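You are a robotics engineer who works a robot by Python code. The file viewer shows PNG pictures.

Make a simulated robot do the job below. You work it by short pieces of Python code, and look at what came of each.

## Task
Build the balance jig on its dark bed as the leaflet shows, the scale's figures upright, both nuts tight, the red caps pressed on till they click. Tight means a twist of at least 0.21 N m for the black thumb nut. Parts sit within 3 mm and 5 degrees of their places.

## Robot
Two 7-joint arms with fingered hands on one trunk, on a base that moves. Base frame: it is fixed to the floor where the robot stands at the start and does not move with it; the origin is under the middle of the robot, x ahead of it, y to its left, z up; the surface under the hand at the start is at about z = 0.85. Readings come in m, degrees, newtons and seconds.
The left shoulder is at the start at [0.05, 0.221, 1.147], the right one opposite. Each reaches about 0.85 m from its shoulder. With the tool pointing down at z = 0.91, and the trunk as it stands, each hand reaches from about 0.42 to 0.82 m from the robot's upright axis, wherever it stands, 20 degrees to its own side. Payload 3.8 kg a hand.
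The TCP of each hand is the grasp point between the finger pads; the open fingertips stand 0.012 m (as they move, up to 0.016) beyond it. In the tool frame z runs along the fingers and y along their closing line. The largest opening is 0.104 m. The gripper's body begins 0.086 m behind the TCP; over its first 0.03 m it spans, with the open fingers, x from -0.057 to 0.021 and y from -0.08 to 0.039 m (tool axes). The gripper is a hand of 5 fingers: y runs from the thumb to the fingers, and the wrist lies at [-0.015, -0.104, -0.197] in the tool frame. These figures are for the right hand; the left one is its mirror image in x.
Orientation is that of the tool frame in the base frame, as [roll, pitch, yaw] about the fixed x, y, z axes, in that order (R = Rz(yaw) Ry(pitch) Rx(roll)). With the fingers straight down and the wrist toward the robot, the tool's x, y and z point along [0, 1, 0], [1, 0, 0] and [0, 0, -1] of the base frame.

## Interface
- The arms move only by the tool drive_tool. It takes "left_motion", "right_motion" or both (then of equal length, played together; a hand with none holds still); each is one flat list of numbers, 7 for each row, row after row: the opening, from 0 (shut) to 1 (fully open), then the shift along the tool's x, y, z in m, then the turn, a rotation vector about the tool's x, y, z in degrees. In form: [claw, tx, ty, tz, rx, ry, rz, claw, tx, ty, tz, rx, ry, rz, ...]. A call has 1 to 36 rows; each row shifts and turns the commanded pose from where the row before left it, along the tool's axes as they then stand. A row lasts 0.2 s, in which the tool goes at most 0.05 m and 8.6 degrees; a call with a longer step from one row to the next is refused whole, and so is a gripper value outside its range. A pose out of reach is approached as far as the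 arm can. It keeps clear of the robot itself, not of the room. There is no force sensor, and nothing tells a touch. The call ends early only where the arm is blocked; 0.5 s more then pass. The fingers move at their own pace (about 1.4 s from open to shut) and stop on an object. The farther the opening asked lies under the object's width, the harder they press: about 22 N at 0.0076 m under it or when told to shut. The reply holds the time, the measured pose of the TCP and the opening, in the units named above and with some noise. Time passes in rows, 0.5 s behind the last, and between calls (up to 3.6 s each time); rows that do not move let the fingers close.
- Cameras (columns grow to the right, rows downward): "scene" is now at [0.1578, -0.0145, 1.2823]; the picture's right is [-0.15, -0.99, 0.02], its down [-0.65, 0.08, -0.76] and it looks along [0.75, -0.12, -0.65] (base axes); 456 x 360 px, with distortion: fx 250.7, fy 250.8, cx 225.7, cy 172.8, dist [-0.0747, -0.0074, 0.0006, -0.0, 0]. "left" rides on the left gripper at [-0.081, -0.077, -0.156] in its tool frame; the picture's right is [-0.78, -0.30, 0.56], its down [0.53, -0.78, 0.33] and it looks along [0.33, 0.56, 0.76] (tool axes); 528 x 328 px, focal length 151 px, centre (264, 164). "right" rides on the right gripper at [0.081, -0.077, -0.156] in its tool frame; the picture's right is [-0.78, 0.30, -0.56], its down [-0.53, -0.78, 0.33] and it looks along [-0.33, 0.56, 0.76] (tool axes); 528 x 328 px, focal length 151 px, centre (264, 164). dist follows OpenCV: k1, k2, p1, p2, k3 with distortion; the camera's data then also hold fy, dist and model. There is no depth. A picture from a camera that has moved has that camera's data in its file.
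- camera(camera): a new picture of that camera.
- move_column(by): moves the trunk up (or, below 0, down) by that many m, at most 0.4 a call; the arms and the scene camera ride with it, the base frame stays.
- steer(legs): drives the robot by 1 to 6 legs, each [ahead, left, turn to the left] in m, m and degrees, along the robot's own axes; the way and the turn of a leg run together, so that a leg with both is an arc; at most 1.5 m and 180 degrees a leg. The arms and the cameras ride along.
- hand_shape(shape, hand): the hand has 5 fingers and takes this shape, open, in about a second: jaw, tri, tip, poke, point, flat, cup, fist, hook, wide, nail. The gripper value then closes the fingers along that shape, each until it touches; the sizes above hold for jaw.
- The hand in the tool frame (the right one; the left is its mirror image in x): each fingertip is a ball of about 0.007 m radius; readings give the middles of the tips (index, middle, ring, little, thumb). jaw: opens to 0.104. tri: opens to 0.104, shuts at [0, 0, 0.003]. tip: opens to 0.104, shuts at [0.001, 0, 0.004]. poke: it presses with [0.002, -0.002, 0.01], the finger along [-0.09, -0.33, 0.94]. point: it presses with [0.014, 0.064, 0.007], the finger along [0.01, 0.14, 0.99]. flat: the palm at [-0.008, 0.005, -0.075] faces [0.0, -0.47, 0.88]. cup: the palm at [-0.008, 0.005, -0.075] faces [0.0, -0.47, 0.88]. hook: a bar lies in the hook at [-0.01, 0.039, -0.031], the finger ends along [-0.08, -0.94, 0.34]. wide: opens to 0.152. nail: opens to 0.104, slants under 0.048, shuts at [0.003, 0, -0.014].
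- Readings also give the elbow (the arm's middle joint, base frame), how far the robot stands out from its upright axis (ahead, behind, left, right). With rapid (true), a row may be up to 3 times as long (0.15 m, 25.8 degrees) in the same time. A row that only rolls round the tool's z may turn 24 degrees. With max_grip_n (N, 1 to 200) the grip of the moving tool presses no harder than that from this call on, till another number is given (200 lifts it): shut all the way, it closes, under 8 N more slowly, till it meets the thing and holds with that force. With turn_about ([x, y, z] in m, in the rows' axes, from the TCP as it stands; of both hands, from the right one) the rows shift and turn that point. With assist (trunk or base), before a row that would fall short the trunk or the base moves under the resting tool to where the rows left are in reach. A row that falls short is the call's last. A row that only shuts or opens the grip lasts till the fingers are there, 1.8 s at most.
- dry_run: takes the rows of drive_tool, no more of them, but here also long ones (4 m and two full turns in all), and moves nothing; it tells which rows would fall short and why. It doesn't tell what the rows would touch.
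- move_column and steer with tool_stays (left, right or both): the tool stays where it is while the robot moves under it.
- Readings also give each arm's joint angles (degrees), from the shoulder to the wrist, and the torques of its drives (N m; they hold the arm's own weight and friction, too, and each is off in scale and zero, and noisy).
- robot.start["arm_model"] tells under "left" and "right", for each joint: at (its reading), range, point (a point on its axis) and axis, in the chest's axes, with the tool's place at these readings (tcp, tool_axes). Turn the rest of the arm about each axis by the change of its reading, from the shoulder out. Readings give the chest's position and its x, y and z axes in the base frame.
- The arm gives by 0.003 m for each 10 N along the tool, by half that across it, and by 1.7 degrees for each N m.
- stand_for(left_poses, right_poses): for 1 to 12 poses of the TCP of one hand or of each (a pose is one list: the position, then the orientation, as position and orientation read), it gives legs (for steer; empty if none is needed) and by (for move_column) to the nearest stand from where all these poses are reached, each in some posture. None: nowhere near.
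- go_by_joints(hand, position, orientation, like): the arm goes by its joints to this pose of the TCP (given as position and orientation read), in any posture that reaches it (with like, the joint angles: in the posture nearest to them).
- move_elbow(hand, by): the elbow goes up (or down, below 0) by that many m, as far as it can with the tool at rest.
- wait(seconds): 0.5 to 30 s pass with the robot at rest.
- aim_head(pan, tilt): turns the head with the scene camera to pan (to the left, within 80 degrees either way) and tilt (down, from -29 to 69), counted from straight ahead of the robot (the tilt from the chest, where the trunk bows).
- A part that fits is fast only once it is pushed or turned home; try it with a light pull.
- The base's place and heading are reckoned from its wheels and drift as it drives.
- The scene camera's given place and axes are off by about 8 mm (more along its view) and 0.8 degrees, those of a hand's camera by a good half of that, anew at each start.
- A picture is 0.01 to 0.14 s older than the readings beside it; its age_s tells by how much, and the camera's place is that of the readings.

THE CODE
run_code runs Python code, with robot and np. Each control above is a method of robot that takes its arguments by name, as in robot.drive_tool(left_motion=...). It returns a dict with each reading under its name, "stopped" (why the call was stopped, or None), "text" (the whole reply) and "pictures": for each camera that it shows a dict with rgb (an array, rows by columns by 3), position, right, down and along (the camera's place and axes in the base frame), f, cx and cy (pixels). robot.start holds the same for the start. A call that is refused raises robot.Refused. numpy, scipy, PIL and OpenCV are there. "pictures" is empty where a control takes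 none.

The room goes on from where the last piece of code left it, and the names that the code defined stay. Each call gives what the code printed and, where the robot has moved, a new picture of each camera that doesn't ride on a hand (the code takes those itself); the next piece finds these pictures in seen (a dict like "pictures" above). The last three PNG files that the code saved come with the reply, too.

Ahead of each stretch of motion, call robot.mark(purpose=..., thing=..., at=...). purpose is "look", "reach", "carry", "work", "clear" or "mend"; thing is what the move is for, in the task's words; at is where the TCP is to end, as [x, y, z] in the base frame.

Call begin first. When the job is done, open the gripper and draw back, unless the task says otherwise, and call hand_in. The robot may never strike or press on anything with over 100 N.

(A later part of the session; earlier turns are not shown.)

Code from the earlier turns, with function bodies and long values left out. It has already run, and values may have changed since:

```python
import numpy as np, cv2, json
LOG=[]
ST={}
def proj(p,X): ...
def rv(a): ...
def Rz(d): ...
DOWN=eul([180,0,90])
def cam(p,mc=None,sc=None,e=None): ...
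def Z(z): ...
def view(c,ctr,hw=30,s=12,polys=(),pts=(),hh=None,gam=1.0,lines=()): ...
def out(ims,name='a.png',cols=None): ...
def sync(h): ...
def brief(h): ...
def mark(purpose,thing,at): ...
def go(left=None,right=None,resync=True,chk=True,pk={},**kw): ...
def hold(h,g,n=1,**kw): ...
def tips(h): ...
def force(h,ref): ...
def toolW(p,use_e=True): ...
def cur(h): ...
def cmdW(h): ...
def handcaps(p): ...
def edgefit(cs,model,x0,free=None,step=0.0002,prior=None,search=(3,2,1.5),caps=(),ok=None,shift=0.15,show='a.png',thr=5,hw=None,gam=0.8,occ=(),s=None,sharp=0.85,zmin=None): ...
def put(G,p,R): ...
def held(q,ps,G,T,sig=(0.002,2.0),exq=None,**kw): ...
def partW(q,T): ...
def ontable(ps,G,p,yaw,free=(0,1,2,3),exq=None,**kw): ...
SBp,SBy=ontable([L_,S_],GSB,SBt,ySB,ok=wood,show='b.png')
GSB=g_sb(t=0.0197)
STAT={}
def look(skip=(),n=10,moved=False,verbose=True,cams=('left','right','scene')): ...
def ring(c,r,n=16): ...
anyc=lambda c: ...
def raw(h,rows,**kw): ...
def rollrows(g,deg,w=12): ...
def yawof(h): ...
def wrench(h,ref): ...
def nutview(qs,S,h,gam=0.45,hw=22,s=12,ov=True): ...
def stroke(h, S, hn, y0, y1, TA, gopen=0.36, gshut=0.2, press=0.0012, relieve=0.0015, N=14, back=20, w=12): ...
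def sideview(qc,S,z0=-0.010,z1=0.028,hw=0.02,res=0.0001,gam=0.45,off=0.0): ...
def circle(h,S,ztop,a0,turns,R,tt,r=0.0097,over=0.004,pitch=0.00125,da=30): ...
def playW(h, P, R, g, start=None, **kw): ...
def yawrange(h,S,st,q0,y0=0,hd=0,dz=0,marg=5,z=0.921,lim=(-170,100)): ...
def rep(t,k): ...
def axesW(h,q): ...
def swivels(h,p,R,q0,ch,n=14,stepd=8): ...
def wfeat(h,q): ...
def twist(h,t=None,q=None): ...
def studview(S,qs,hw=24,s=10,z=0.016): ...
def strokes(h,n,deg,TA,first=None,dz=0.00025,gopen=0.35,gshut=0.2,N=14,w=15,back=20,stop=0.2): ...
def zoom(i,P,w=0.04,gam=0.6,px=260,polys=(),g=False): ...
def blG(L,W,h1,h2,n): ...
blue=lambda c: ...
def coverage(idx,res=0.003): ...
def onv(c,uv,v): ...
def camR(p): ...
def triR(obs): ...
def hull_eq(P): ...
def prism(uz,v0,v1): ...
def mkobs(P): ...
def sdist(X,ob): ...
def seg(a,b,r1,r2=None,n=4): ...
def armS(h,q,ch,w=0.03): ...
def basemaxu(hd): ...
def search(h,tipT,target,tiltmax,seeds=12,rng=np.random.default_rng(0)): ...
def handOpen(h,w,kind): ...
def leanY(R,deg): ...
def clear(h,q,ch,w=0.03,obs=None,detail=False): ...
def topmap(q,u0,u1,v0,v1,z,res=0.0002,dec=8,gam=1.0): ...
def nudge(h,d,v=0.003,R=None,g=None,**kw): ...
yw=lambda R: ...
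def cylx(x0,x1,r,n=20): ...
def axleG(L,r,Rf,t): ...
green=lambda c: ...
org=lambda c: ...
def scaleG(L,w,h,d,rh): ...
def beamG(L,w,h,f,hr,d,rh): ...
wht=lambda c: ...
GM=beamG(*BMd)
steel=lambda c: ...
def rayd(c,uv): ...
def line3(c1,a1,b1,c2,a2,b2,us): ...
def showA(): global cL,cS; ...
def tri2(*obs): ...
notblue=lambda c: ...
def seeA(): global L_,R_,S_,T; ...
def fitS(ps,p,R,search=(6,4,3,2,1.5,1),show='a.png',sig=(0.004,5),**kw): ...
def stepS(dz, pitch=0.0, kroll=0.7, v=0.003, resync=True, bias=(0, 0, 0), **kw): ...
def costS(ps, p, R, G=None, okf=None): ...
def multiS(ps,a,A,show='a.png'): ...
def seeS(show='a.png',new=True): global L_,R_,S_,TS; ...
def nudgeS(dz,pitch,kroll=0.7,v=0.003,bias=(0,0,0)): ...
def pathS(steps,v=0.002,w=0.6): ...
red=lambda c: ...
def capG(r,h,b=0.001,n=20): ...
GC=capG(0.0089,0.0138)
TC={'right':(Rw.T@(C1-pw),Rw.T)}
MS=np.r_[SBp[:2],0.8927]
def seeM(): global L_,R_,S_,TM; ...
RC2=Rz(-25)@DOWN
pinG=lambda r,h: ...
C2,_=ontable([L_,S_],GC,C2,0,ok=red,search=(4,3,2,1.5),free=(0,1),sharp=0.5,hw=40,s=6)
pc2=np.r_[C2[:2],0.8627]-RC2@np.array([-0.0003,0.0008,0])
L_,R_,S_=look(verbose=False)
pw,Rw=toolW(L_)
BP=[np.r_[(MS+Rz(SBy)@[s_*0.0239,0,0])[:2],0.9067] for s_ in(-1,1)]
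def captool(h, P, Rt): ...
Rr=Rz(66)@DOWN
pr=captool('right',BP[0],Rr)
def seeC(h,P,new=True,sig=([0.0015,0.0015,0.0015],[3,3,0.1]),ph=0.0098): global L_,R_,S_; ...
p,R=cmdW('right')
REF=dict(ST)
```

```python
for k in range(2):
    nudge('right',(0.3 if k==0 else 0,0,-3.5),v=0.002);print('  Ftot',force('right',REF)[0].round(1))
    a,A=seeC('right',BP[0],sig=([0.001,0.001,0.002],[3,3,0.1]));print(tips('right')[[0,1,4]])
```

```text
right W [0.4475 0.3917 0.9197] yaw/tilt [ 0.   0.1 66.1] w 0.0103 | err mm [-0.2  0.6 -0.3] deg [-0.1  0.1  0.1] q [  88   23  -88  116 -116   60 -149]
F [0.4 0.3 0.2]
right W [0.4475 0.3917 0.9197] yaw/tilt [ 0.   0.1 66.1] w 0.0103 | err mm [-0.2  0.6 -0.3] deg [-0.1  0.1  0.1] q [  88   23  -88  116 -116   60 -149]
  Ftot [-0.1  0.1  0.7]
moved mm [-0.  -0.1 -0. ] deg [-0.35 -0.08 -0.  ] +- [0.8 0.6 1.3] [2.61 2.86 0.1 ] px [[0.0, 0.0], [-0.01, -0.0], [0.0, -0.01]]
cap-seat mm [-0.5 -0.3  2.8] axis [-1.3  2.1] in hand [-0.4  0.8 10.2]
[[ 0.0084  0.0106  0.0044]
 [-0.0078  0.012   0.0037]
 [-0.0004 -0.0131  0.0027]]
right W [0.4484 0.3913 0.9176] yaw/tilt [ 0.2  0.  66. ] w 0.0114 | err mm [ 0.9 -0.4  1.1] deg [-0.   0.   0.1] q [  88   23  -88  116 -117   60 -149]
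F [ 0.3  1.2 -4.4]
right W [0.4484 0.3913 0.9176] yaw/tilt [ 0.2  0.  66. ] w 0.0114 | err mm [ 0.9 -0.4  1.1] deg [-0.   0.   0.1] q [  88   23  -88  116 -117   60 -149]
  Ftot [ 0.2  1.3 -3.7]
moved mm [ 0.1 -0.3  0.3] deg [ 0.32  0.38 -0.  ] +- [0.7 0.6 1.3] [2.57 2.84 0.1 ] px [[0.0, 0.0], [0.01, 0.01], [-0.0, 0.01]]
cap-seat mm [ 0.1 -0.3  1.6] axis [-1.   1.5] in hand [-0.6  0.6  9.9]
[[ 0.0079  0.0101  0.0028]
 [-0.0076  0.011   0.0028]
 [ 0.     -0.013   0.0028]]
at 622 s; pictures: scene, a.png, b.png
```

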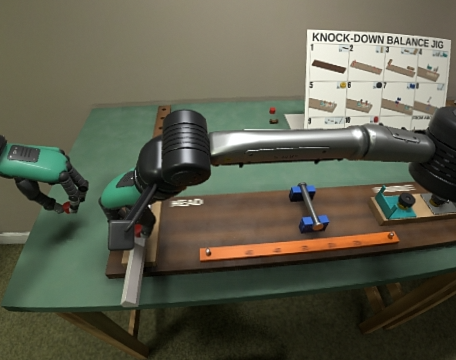

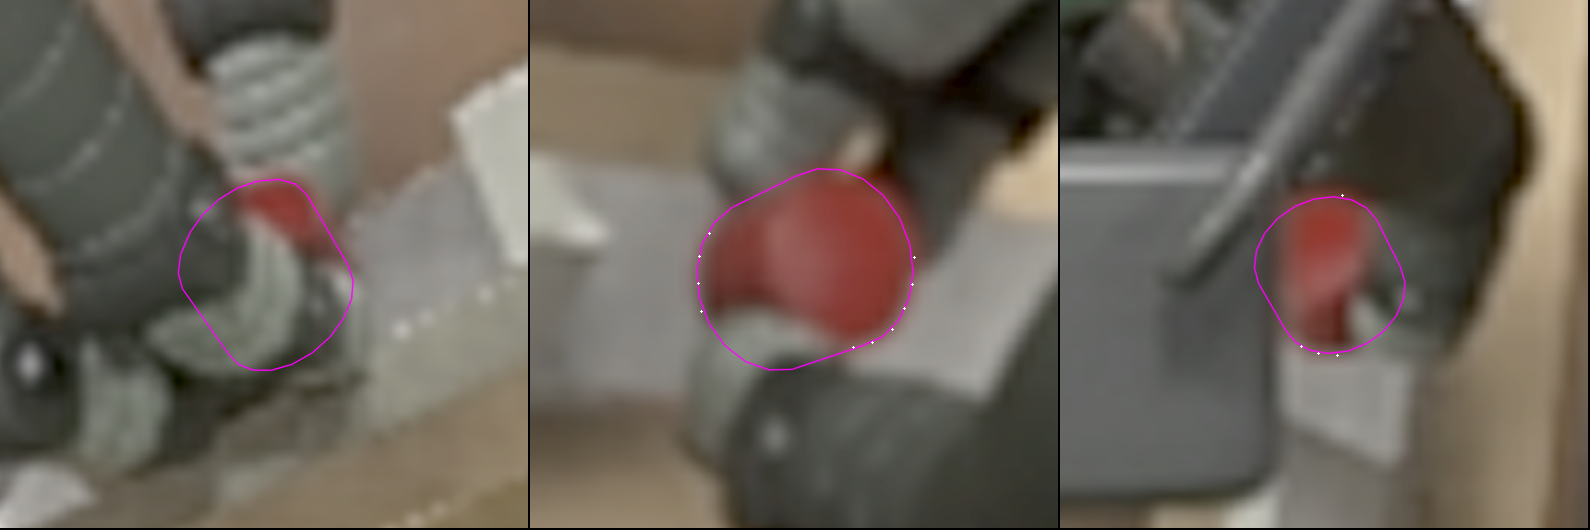

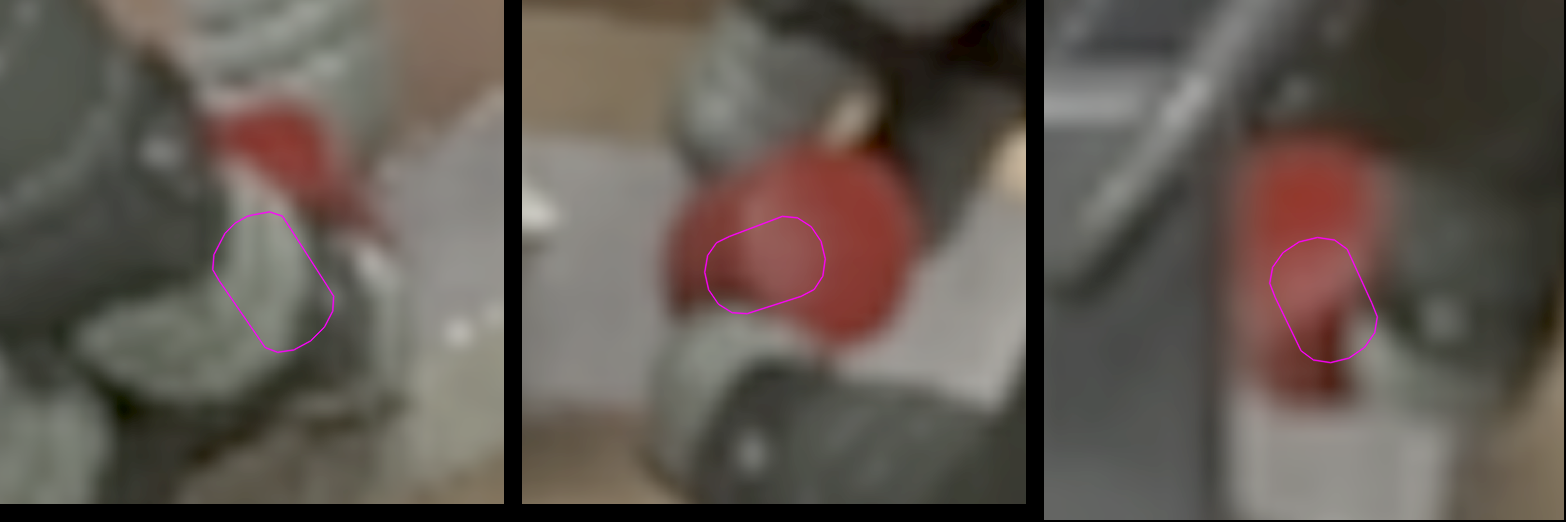

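```python
nudge('right',(-0.3,0.2,-4),v=0.002);print('  Ftot',force('right',REF)[0].round(1))
a,A=seeC('right',BP[0],sig=([0.001,0.001,0.002],[3,3,0.1]));print(tips('right')[[0,1,4]])
```

```text
right W [0.4468 0.3941 0.9181] yaw/tilt [ 0.4 -0.2 66.1] w 0.0107 | err mm [0.2 0.8 5. ] deg [ 0.2 -0.1  0.1] q [  88   23  -88  116 -117   60 -149]
F [ 0.7  1.3 -4.4]
right W [0.4468 0.3941 0.9181] yaw/tilt [ 0.4 -0.2 66.1] w 0.0107 | err mm [0.2 0.8 5. ] deg [ 0.2 -0.1  0.1] q [  88   23  -88  116 -117   60 -149]
  Ftot [ 0.9  2.6 -8.1]
moved mm [ 0.2 -0.2  0.3] deg [ 0.01  0.13 -0.  ] +- [0.8 0.6 1.3] [2.61 2.84 0.1 ] px [[0.0, 0.0], [0.01, 0.0], [0.0, 0.0]]
cap-seat mm [0.1 0.1 1.4] axis [-1.   1.5] in hand [-0.9  0.5  9.5]
[[ 0.0083  0.0102  0.0047]
 [-0.0092  0.0111  0.0029]
 [ 0.     -0.013   0.0028]]
at 623 s; pictures: scene, a.png, b.png
```

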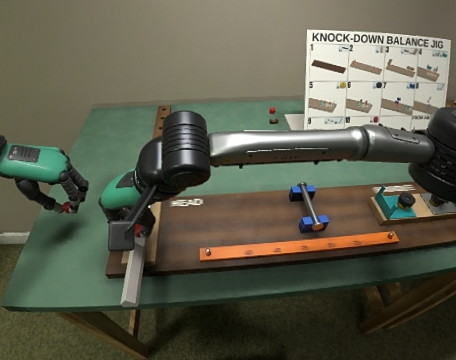

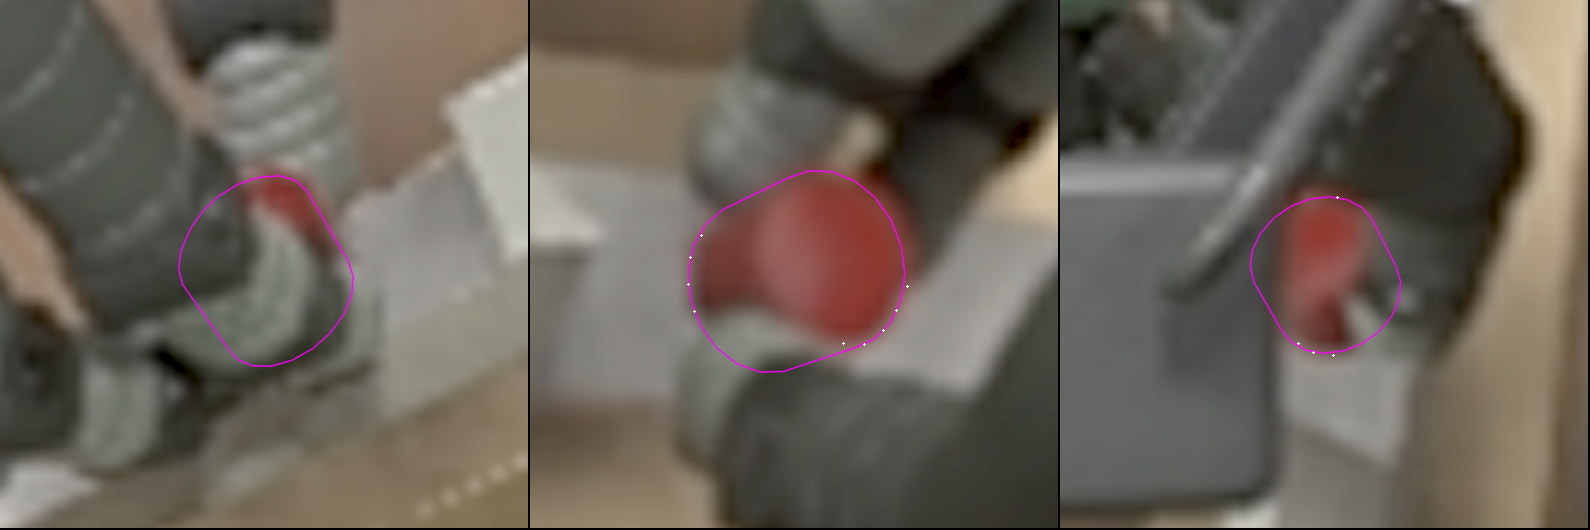

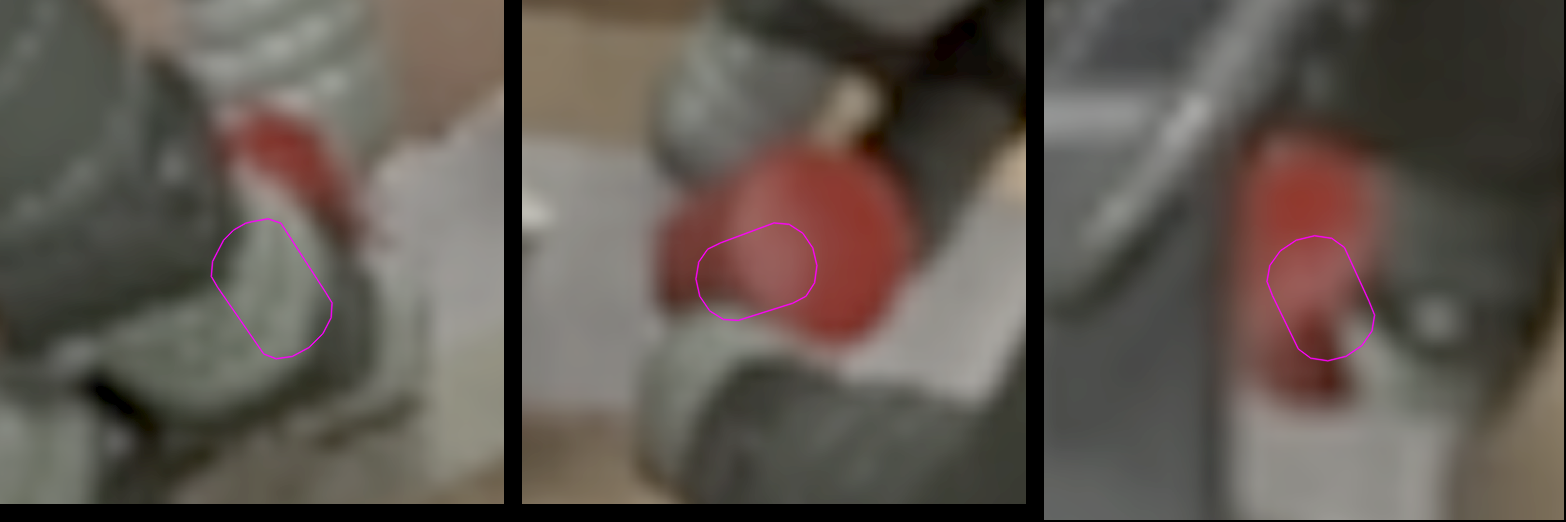

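```python
nudge('right',(0,0,8.5),v=0.003);print('  Ftot',force('right',REF)[0].round(1))
a,A=seeC('right',BP[0],sig=([0.001,0.001,0.003],[3,3,0.1]));print(tips('right')[[0,1,4]])
```

```text
right W [0.4477 0.3932 0.9214] yaw/tilt [ 0.2  0.  65.9] w 0.0105 | err mm [0.3 0.8 0.2] deg [-0.  0.  0.] q [  88   23  -87  116 -116   60 -149]
F [-0.7 -2.2  8.6]
right W [0.4477 0.3932 0.9214] yaw/tilt [ 0.2  0.  65.9] w 0.0105 | err mm [0.3 0.8 0.2] deg [-0.  0.  0.] q [  88   23  -87  116 -116   60 -149]
  Ftot [0.3 0.4 0.5]
moved mm [-0.1  0.3 -0.1] deg [-1.34 -0.51 -0.  ] +- [0.8 0.6 1.4] [2.53 2.84 0.1 ] px [[-0.0, -0.0], [-0.01, -0.01], [0.01, -0.01]]
cap-seat mm [-0.1 -0.4  4.9] axis [-1.4  3.1] in hand [-0.7  0.7  9.6]
[[ 0.0091  0.011   0.0035]
 [-0.0087  0.0125  0.0038]
 [ 0.     -0.013   0.0028]]
at 624 s; pictures: scene, a.png, b.png
```

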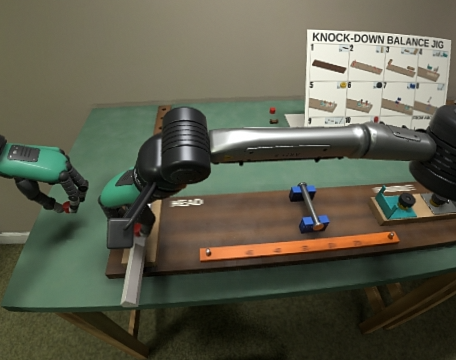

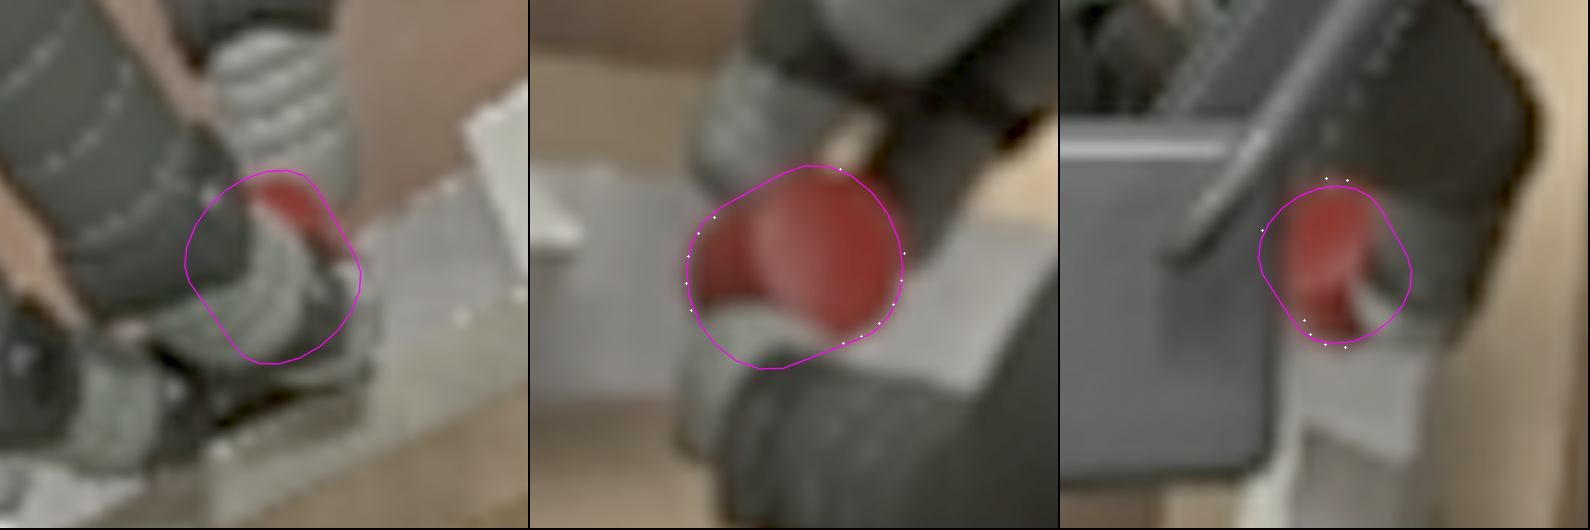

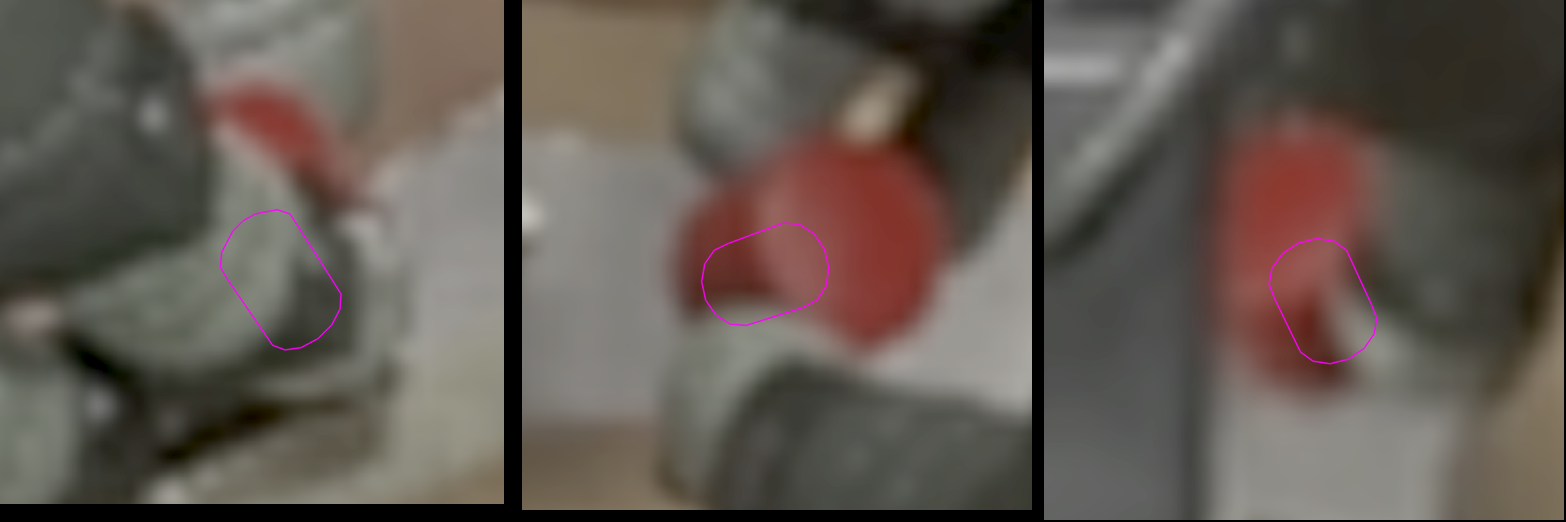

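```python
p,R=cur('right');sync('right')
go(right=[(p-Z(0.003),R)],pk=dict(v=0.002));hold('right',0.22,2)
def bunch(h,P,R): return np.r_[P[:2],0]-R@np.array([0,0.002,0])
pb_=bunch('right',BP[0],Rr)
go(right=[(np.r_[p[:2],0.939],Rr,0.22),(pb_+Z(0.940),Rr,0.0)],pk=dict(v=0.008,blend=0.002),max_grip_n=25)
hold('right',0.0,2)
print(tips('right')[[0,1,4]])
L_,R_,S_=look(verbose=False)
c_,_=ontable([L_,R_,S_],GC,BP[0]+Z(0.0015),0,ok=red,search=(2,1.5,1),free=(0,1,2),sharp=0.5,hw=25,s=10,exq=[]);print(((c_-BP[0])*1e3).round(1));brief('right')
```

```text
right W [0.4485 0.3941 0.9204] yaw/tilt [ 0.2  0.1 66.1] w 0.0106 | err mm [1.  1.7 2.1] deg [0.  0.  0.1] q [  88   23  -88  116 -117   60 -149]
right W [0.4475 0.3927 0.918 ] yaw/tilt [ 0.   0.1 66. ] w 0.0246 | err mm [-0.1  0.2 -0.2] deg [-0.1 -0.   0.1] q [  88   23  -88  116 -117   60 -149]
right W [0.447  0.3912 0.9398] yaw/tilt [ 0.2  0.1 66. ] w 0.0 | err mm [-0.7 -0.2 -0.2] deg [0.1 0.2 0. ] q [  90   23  -86  116 -114   62 -149]
right W [0.4471 0.3912 0.9398] yaw/tilt [ 0.2  0.1 66. ] w 0.0 | err mm [-0.6 -0.2 -0.2] deg [0.1 0.2 0. ] q [  90   23  -86  116 -114   62 -149]
[[ 0.0098  0.0011  0.0035]
 [-0.0101  0.0021  0.0022]
 [ 0.      0.0003  0.0011]]
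pos [0.4478 0.393  0.9086] yaw 0.0 moved mm [-0.7 -0.3  0.4] 0.0 +- [0.3 0.3 0.5] px [[0.03, -0.01], [0.02, -0.01], [0.01, -0.01]]
[-0.7 -0.3  1.9]
right W [0.4474 0.391  0.9397] yaw/tilt [ 0.2  0.1 66. ] w 0.0 | err mm [-0.6 -0.2 -0.2] deg [0.1 0.2 0. ] q [  90   23  -86  116 -114   62 -149]
at 631 s; pictures: scene, a.png
```

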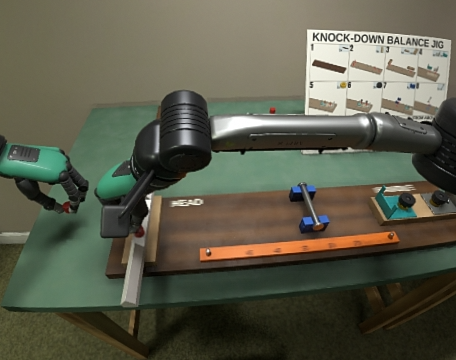

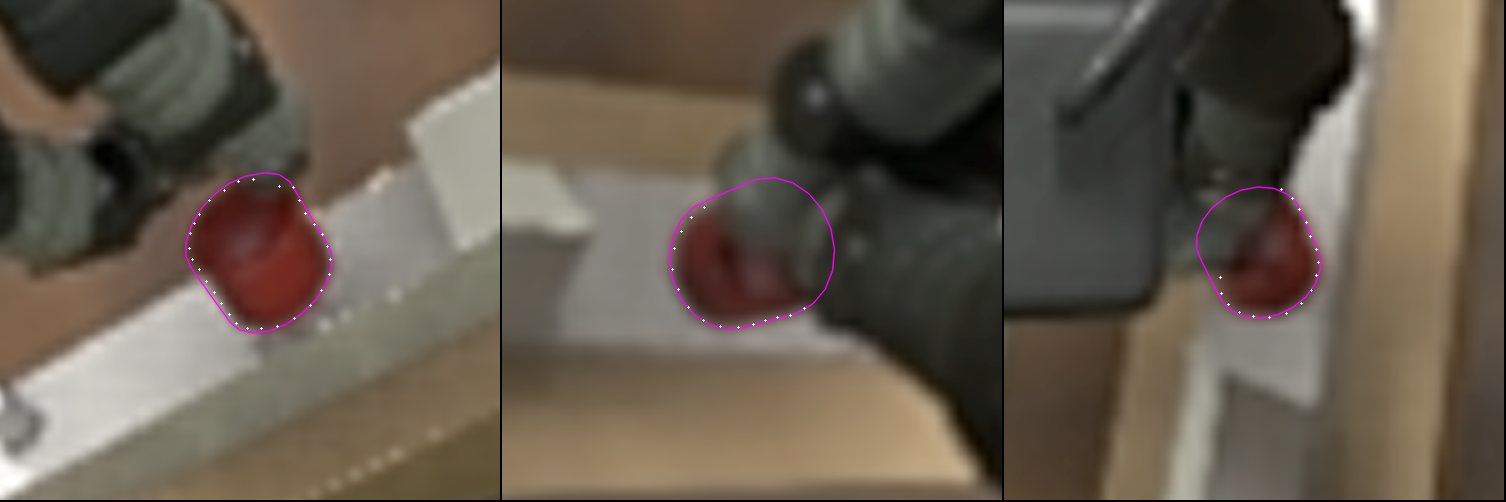

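```python
def capz(P,z0=0.001,show='a.png'):
    global L_,R_,S_
    L_,R_,S_=look(verbose=False)
    c_,_=ontable([L_,R_,S_],GC,P+Z(z0),0,ok=red,search=(2,1.5,1),free=(0,1,2),sharp=0.5,hw=25,s=10,exq=[],show=show);print('cap-seat',((c_-P)*1e3).round(1));return c_
pp_=np.r_[0.4480,0.3931,0]-Rr@np.array([0,0.001,0])
go(right=[(pp_+Z(0.9345),Rr)],pk=dict(v=0.003));REF=dict(ST)
go(right=[(pp_+Z(0.9225),Rr)],resync=False,chk=False,pk=dict(v=0.003));print(force('right',REF)[0].round(1));print(tips('right')[[0,1,4]])
c_=capz(BP[0]);brief('right')
```

```text
right W [0.4472 0.3918 0.9349] yaw/tilt [ 0.2  0.2 66. ] w 0.0 | err mm [-0.4 -0.4  0.4] deg [0.  0.2 0. ] q [  89   23  -86  116 -114   61 -149]
right W [0.4479 0.3925 0.9311] yaw/tilt [ 0.2 -0.4 66.1] w 0.0 | err mm [0.3 0.3 8.6] deg [ 0.4 -0.2  0.1] q [  89   23  -87  116 -115   60 -149]
[  0.4   2.4 -12.6]
[[ 0.0114 -0.0006  0.003 ]
 [-0.0108  0.0006  0.0017]
 [ 0.0009  0.0028 -0.0007]]
pos [0.448  0.3933 0.9074] yaw 0.0 moved mm [-0.5  0.1 -0.3] 0.0 +- [0.4 0.3 0.6] px [[0.0, -0.01], [0.0, -0.03], [0.03, 0.0]]
cap-seat [-0.5  0.1  0.7]
right W [0.4478 0.3921 0.9308] yaw/tilt [ 0.2 -0.4 66. ] w 0.0 | err mm [0.3 0.3 8.6] deg [ 0.4 -0.2  0.1] q [  89   23  -87  116 -115   60 -149]
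at 633 s; pictures: scene, a.png
```

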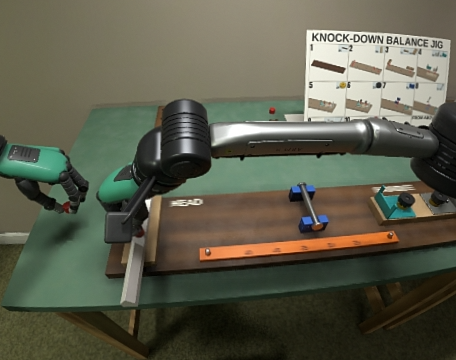

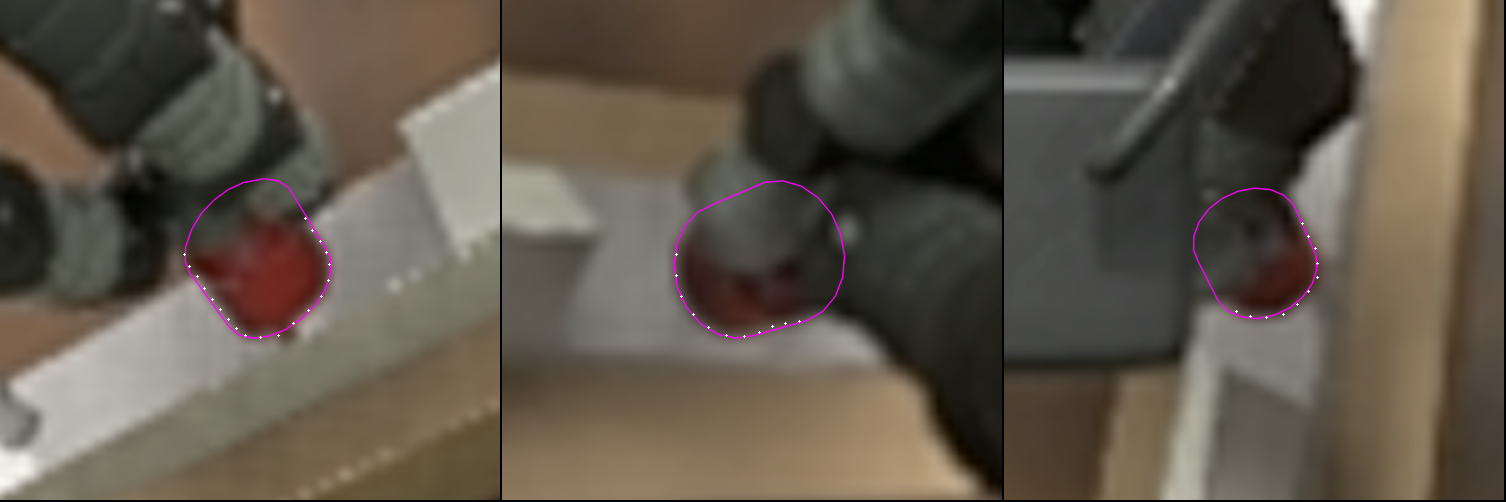

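```python
Ls=[p for p in LOG[-9:] if p['cam']=='left'];Ss=[p for p in LOG[-9:] if p['cam']=='scene']
def same(ps,P,w=14,s=16,gam=0.7,polys=()):
    uv=proj(cam(ps[-1]),np.array(P)[None])[0];return [view(cam(p),uv,w,s,gam=gam,polys=polys) for p in ps]
out(same(Ls[-2:],BP[0]+Z(0.006),polys=[ring(BP[0]+[-0.0005,0,0],0.0089,24)])+same(Ss[-2:],BP[0]+Z(0.006),polys=[ring(BP[0]+[-0.0005,0,0],0.0089,24)]),'a.png')
```

```text
at 633 s; pictures: a.png
```

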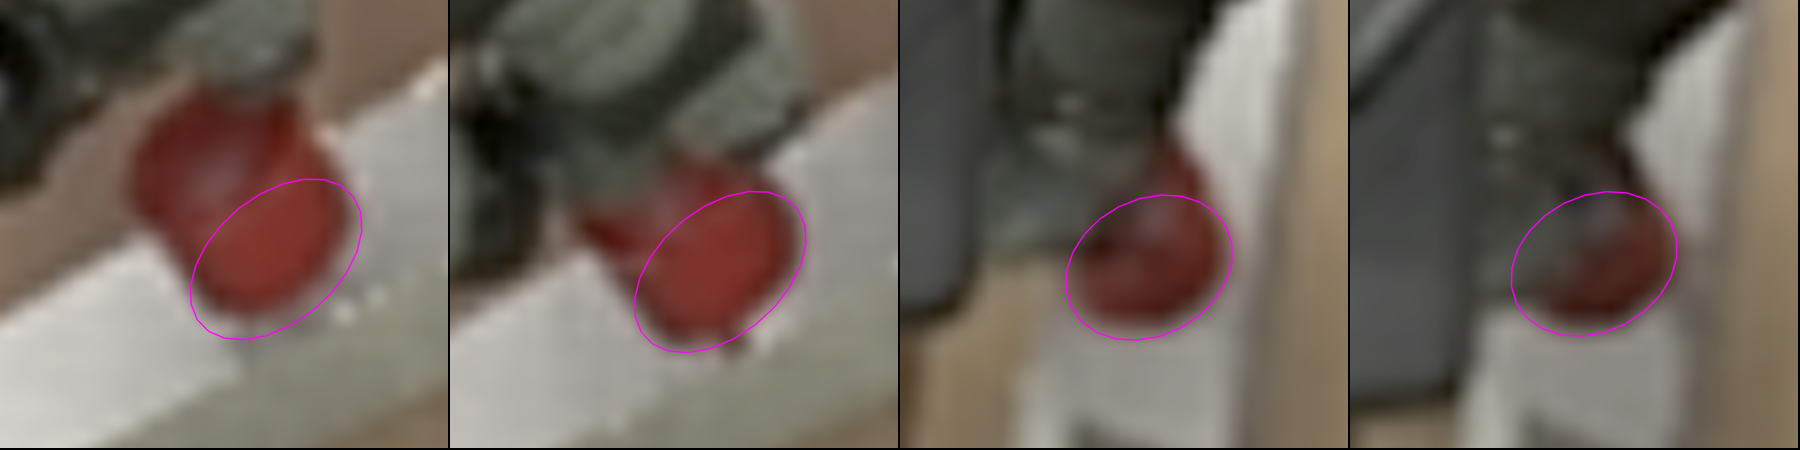

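```python
nudge('right',(0,0,-5),v=0.003);print('Ftot',force('right',REF)[0].round(1));print(tips('right')[[0,1,4]])
c_=capz(BP[0],show=None)
go(right=[(pp_+Z(0.937),Rr,0.0)],resync=False,chk=False,pk=dict(v=0.008))
c_=capz(BP[0])
```

```text
right W [0.4478 0.3921 0.9295] yaw/tilt [ 0.3 -0.7 66. ] w 0.0 | err mm [ 0.4  0.3 12.2] deg [ 0.6 -0.4  0.1] q [  89   23  -87  116 -116   60 -149]
F [-0.1  0.7 -7.7]
right W [0.4478 0.3921 0.9295] yaw/tilt [ 0.3 -0.7 66. ] w 0.0 | err mm [ 0.4  0.3 12.2] deg [ 0.6 -0.4  0.1] q [  89   23  -87  116 -116   60 -149]
Ftot [  0.3   3.1 -20.3]
[[ 0.0111  0.0006  0.0033]
 [-0.0102  0.0008  0.0011]
 [ 0.0015  0.0055 -0.001 ]]
pos [0.4477 0.3938 0.9075] yaw 0.0 moved mm [-0.8  0.6 -0.2] 0.0 +- [0.4 0.3 0.7] px [[0.01, -0.01], [0.01, -0.03], [0.03, 0.0]]
cap-seat [-0.8  0.6  0.8]
right W [0.4488 0.3925 0.9374] yaw/tilt [-0.2 -0.  66.1] w 0.0 | err mm [1.2 0.3 0.4] deg [-0.2 -0.1  0.1] q [  90   23  -86  116 -114   62 -149]
pos [0.4477 0.3935 0.9078] yaw 0.0 moved mm [-0.8  0.3  0.1] 0.0 +- [0.3 0.3 0.5] px [[0.04, -0.01], [0.02, -0.03], [0.04, -0.02]]
cap-seat [-0.8  0.3  1.1]
at 635 s; pictures: scene, a.png
```

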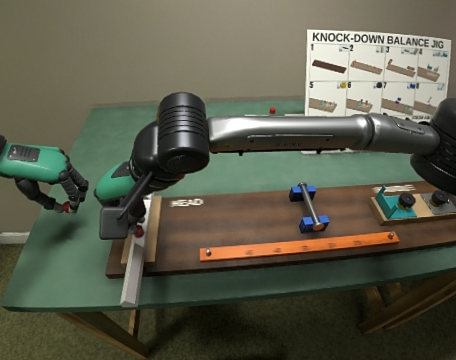

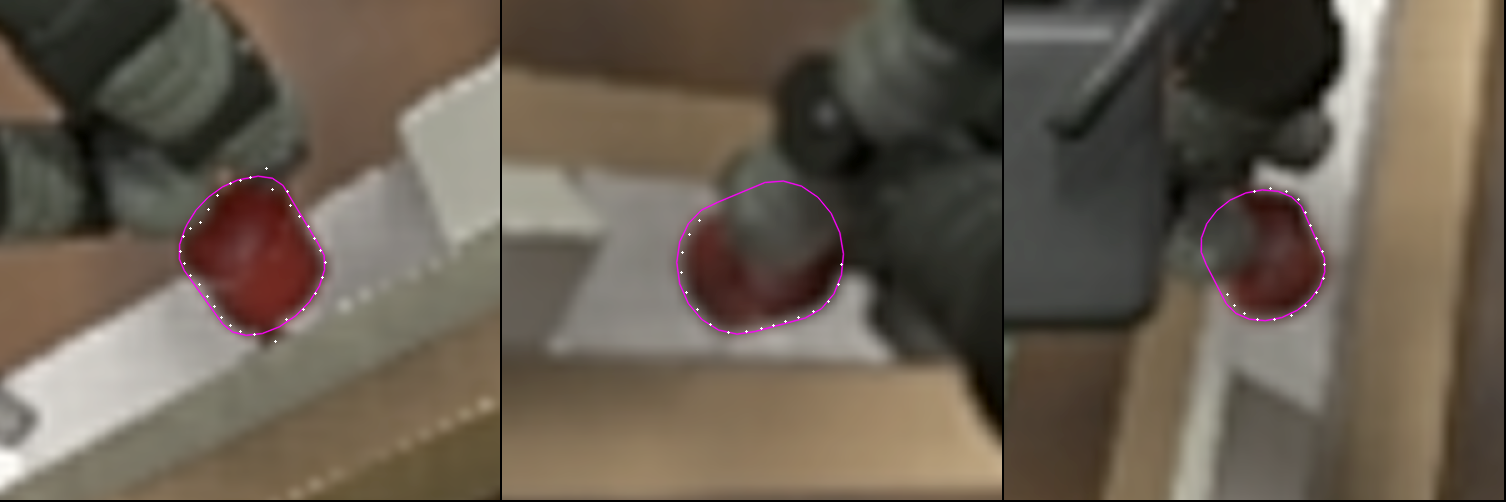

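```python
def pulltest(h,c,R,zt,up=0.005,grip=8):
    pg=np.r_[c[:2],zt]-R@np.array([0,0.0008,0]);p,_=cur(h)
    sync(h);hold(h,0.24,2)
    go(**{h:[(np.r_[pg[:2],p[2]-0.002],R,0.24),(pg,R,0.24)]},pk=dict(v=0.008,blend=0.002))
    hold(h,0.07,2,max_grip_n=grip);ref=dict(ST);z0=cur(h)[0][2];print(tips(h)[[0,1,4]])
    p,R_c=cmdW(h);go(**{h:[(p+Z(up),R_c)]},resync=False,chk=False,pk=dict(v=0.002))
    print('F',force(h,ref)[0].round(1),'hand rose',round((cur(h)[0][2]-z0)*1e3,1));print(tips(h)[[0,1,4]])
pulltest('right',c_,Rr,0.9183)
c2=capz(BP[0],z0=0.002)
```

```text
right W [0.4486 0.3925 0.9372] yaw/tilt [-0.1  0.  66.1] w 0.0242 | err mm [ 0.2 -0.  -0.2] deg [ 0.  0. -0.] q [  90   23  -86  116 -114   61 -149]
right W [0.4463 0.3934 0.9191] yaw/tilt [-0.1  0.1 66.1] w 0.0242 | err mm [-1.1  0.6  0.8] deg [-0.1  0.   0.1] q [  88   23  -88  116 -117   60 -149]
right W [0.4462 0.3933 0.9191] yaw/tilt [-0.   0.1 66.1] w 0.012 | err mm [-1.1  0.5  0.8] deg [-0.1  0.   0.1] q [  88   23  -88  116 -117   60 -149]
[[ 0.0078  0.0135  0.0029]
 [-0.0087  0.0131  0.0037]
 [ 0.0004 -0.0122  0.0032]]
right W [0.4475 0.3928 0.9219] yaw/tilt [ 0.   0.  66.1] w 0.0116 | err mm [ 0.1  0.  -1.4] deg [0.  0.  0.1] q [  88   23  -87  116 -116   60 -149]
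F [-0.5  0.4  0.5] hand rose 2.8
[[ 0.0078  0.0135  0.0029]
 [-0.0087  0.0131  0.0037]
 [ 0.0004 -0.0122  0.0032]]
pos [0.4494 0.3933 0.9106] yaw 0.0 moved mm [0.9 0.1 1.9] 0.0 +- [0.4 0.4 0.6] px [[0.01, 0.0], [0.0, -0.0], [0.01, -0.01]]
cap-seat [0.9 0.1 3.9]
at 641 s; pictures: scene, a.png
```

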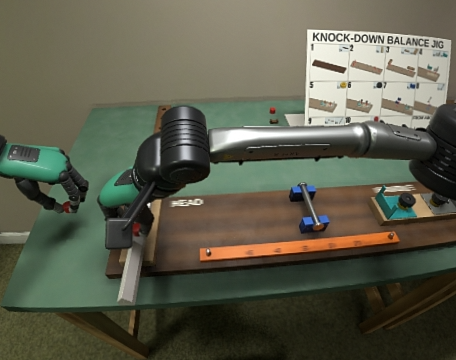

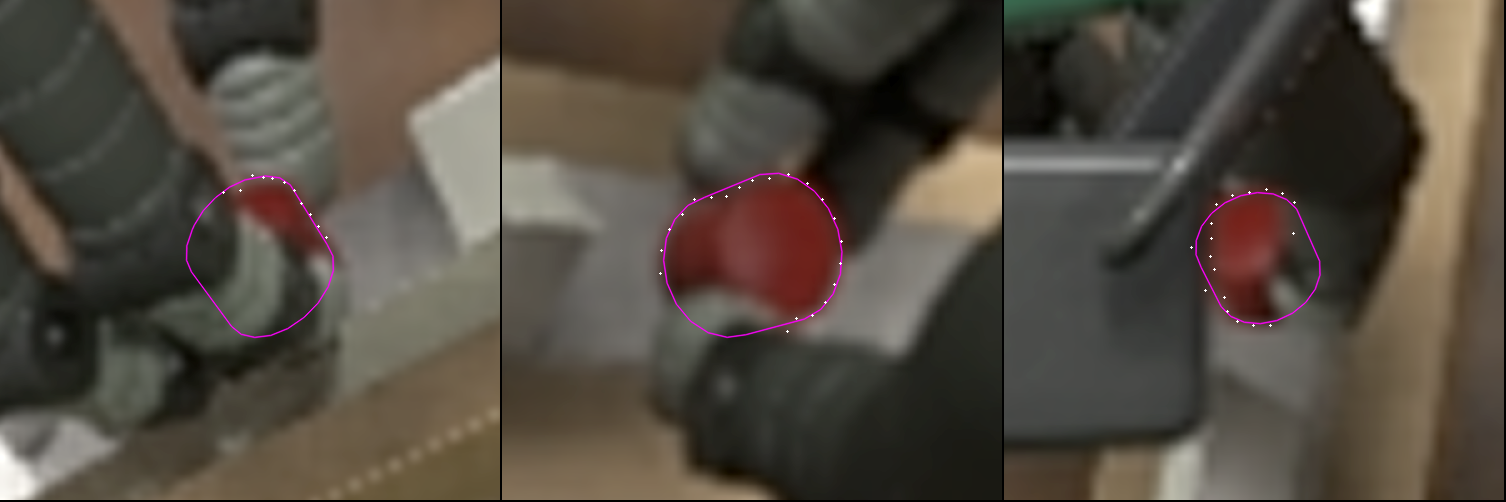

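```python
print(GSB if False else [q.shape for q in GSB[0]], SBp, STAT.keys())
x,sd=edgefit([cam(q) for q in(L_,R_,S_)],lambda x:put(GM,x[:3],rv(np.radians(x[3:]))),np.r_[MS+Z(0.002),0,0,0],step=[2e-4]*3+[.2,.05,.05],search=(4,3,2,1.5),ok=wht,caps=handcaps(L_)+handcaps(R_))
print(((x[:3]-MS)*1e3).round(1),x[3:].round(2))
Ls=[p for p in LOG[-9:] if p['cam']=='left'];Ss=[p for p in LOG[-9:] if p['cam']=='scene']
out(same(Ls[-2:],MS,w=70,s=4)+same(Ss[-2:],MS+[-0.03,0,0],w=55,s=5),'b.png',cols=2)
```

```text
[(8, 3), (48, 3), (48, 3)] [0.4724 0.3935 0.8927] dict_keys(['bed', 'rack', 'sb', 'lb'])
[ 0.5 -0.   1.1] [ 2.79  2.12 -0.98]
at 641 s; pictures: a.png, b.png
```

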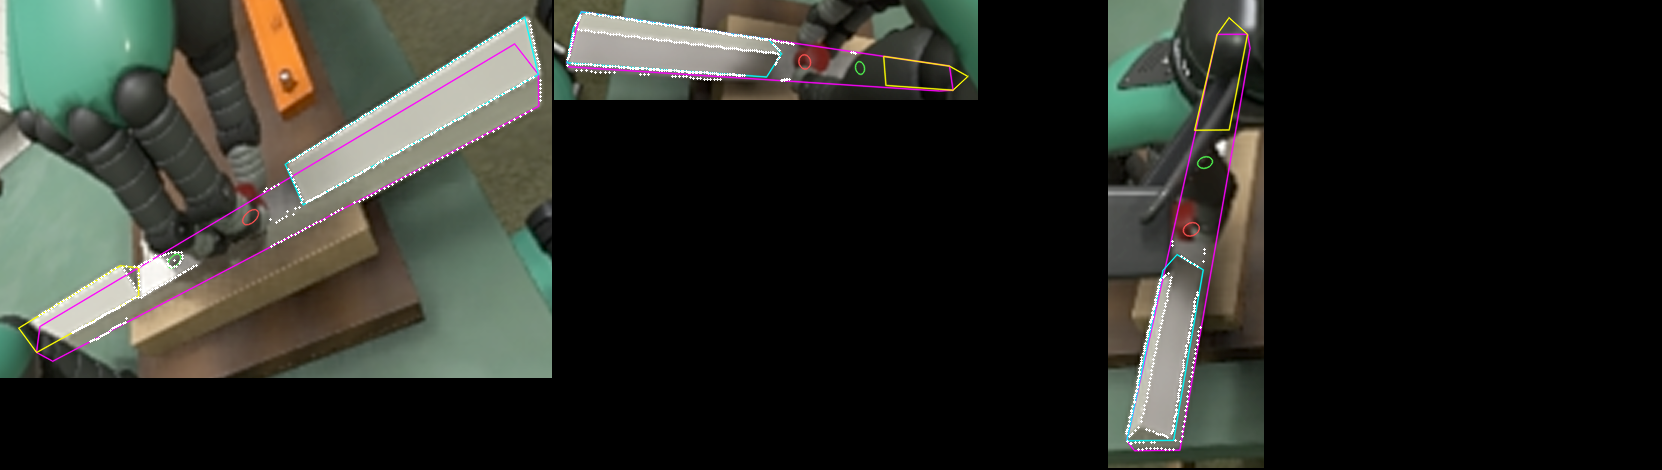

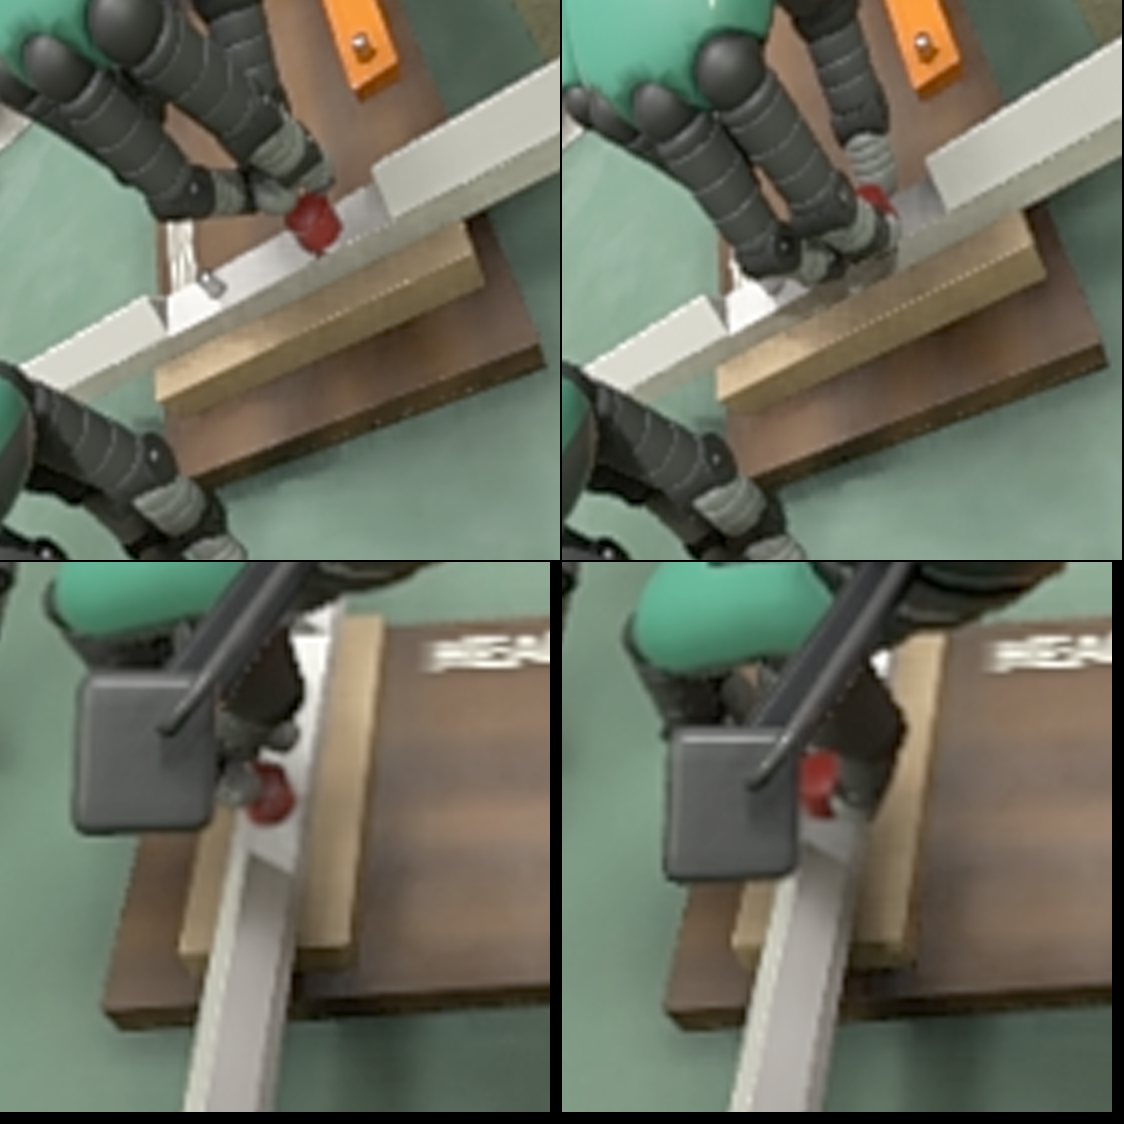

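```python
nudge('right',(0,0,-5.5),v=0.003)
p,R=cur('right');mark('clear','red cap',[0.52,0.255,0.95])
sync('right');hold('right',0.24,2,max_grip_n=18)
go(right=[(p+Z(0.032),R,0.24),([0.52,0.255,0.95],Rz(55)@DOWN,0.24)],pk=dict(v=0.02,blend=0.012))
L_,R_,S_=look(verbose=False,skip=('sb',))
x,sd=edgefit([cam(q) for q in(L_,R_,S_)],lambda x:put(GM,x[:3],rv(np.radians(x[3:]))),np.r_[MS,0,0,0],step=[2e-4]*3+[.2,.05,.05],search=(3,2,1.5),ok=wht,caps=handcaps(L_)+handcaps(R_),show='b.png')
print('beam',((x[:3]-MS)*1e3).round(1),x[3:].round(2))
c_,_=ontable([L_,R_,S_],GC,BP[0]+Z(0.001),0,ok=red,search=(2,1.5,1),free=(0,1,2),sharp=0.5,hw=25,s=10,exq=[]);print('cap',((c_-BP[0])*1e3).round(1))
out([zoom(k,BP[1]+Z(0.005),w=0.016,px=260,polys=put(pinG(0.0035,0.0098),BP[1],np.eye(3))[0]) for k in(L_,R_,S_)],'c.png')
TC['left']=held(L_,[L_,R_,S_],GC,TC['left'],search=(3,2,1.5),sig=([0.002,0.002,0.0015],[3,3,0.1]),ok=red,exq=[],sharp=0.5,show=None);print(TC['left'][0])
```

```text
right W [0.4462 0.3897 0.9177] yaw/tilt [-0.4  0.  66.2] w 0.0127 | err mm [-1.4 -1.6  0.2] deg [-0.1 -0.1  0.2] q [  88   23  -88  116 -117   60 -149]
F [-0.6 -1.  -0.5]
right W [0.4462 0.3897 0.9177] yaw/tilt [-0.4  0.  66.2] w 0.0127 | err mm [-1.4 -1.6  0.2] deg [-0.1 -0.1  0.2] q [  88   23  -88  116 -117   60 -149]
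right W [0.446  0.3898 0.9176] yaw/tilt [-0.4  0.1 66.2] w 0.0237 | err mm [-0.3  0.1 -0.1] deg [-0.  0.  0.] q [  88   23  -88  116 -117   60 -149]
right W [0.521  0.2543 0.9495] yaw/tilt [ 0.5 -0.2 54.6] w 0.0237 | err mm [ 1.  -0.7 -0.5] deg [ 0.5  0.1 -0.4] q [  89   46  -82  120 -107   59 -158]
beam [0.6 0.1 0.3] [-1.06  0.22 -0.52]
pos [0.4481 0.3939 0.9085] yaw 0.0 moved mm [-0.4  0.7  0.8] 0.0 +- [0.2 0.3 0.4] px [[0.01, -0.0], [0.0, 0.01], [-0.01, -0.01]]
cap [-0.4  0.7  1.8]
moved mm [0.8 0.9 0.7] deg [ 0.29  0.17 -0.  ] +- [0.6 0.6 0.9] [2.73 2.83 0.1 ] px [[0.01, 0.0], [-0.0, -0.0], [-0.01, -0.03]]
[0.0009 0.0007 0.0117]
at 646 s; pictures: scene, b.png, a.png, c.png
```

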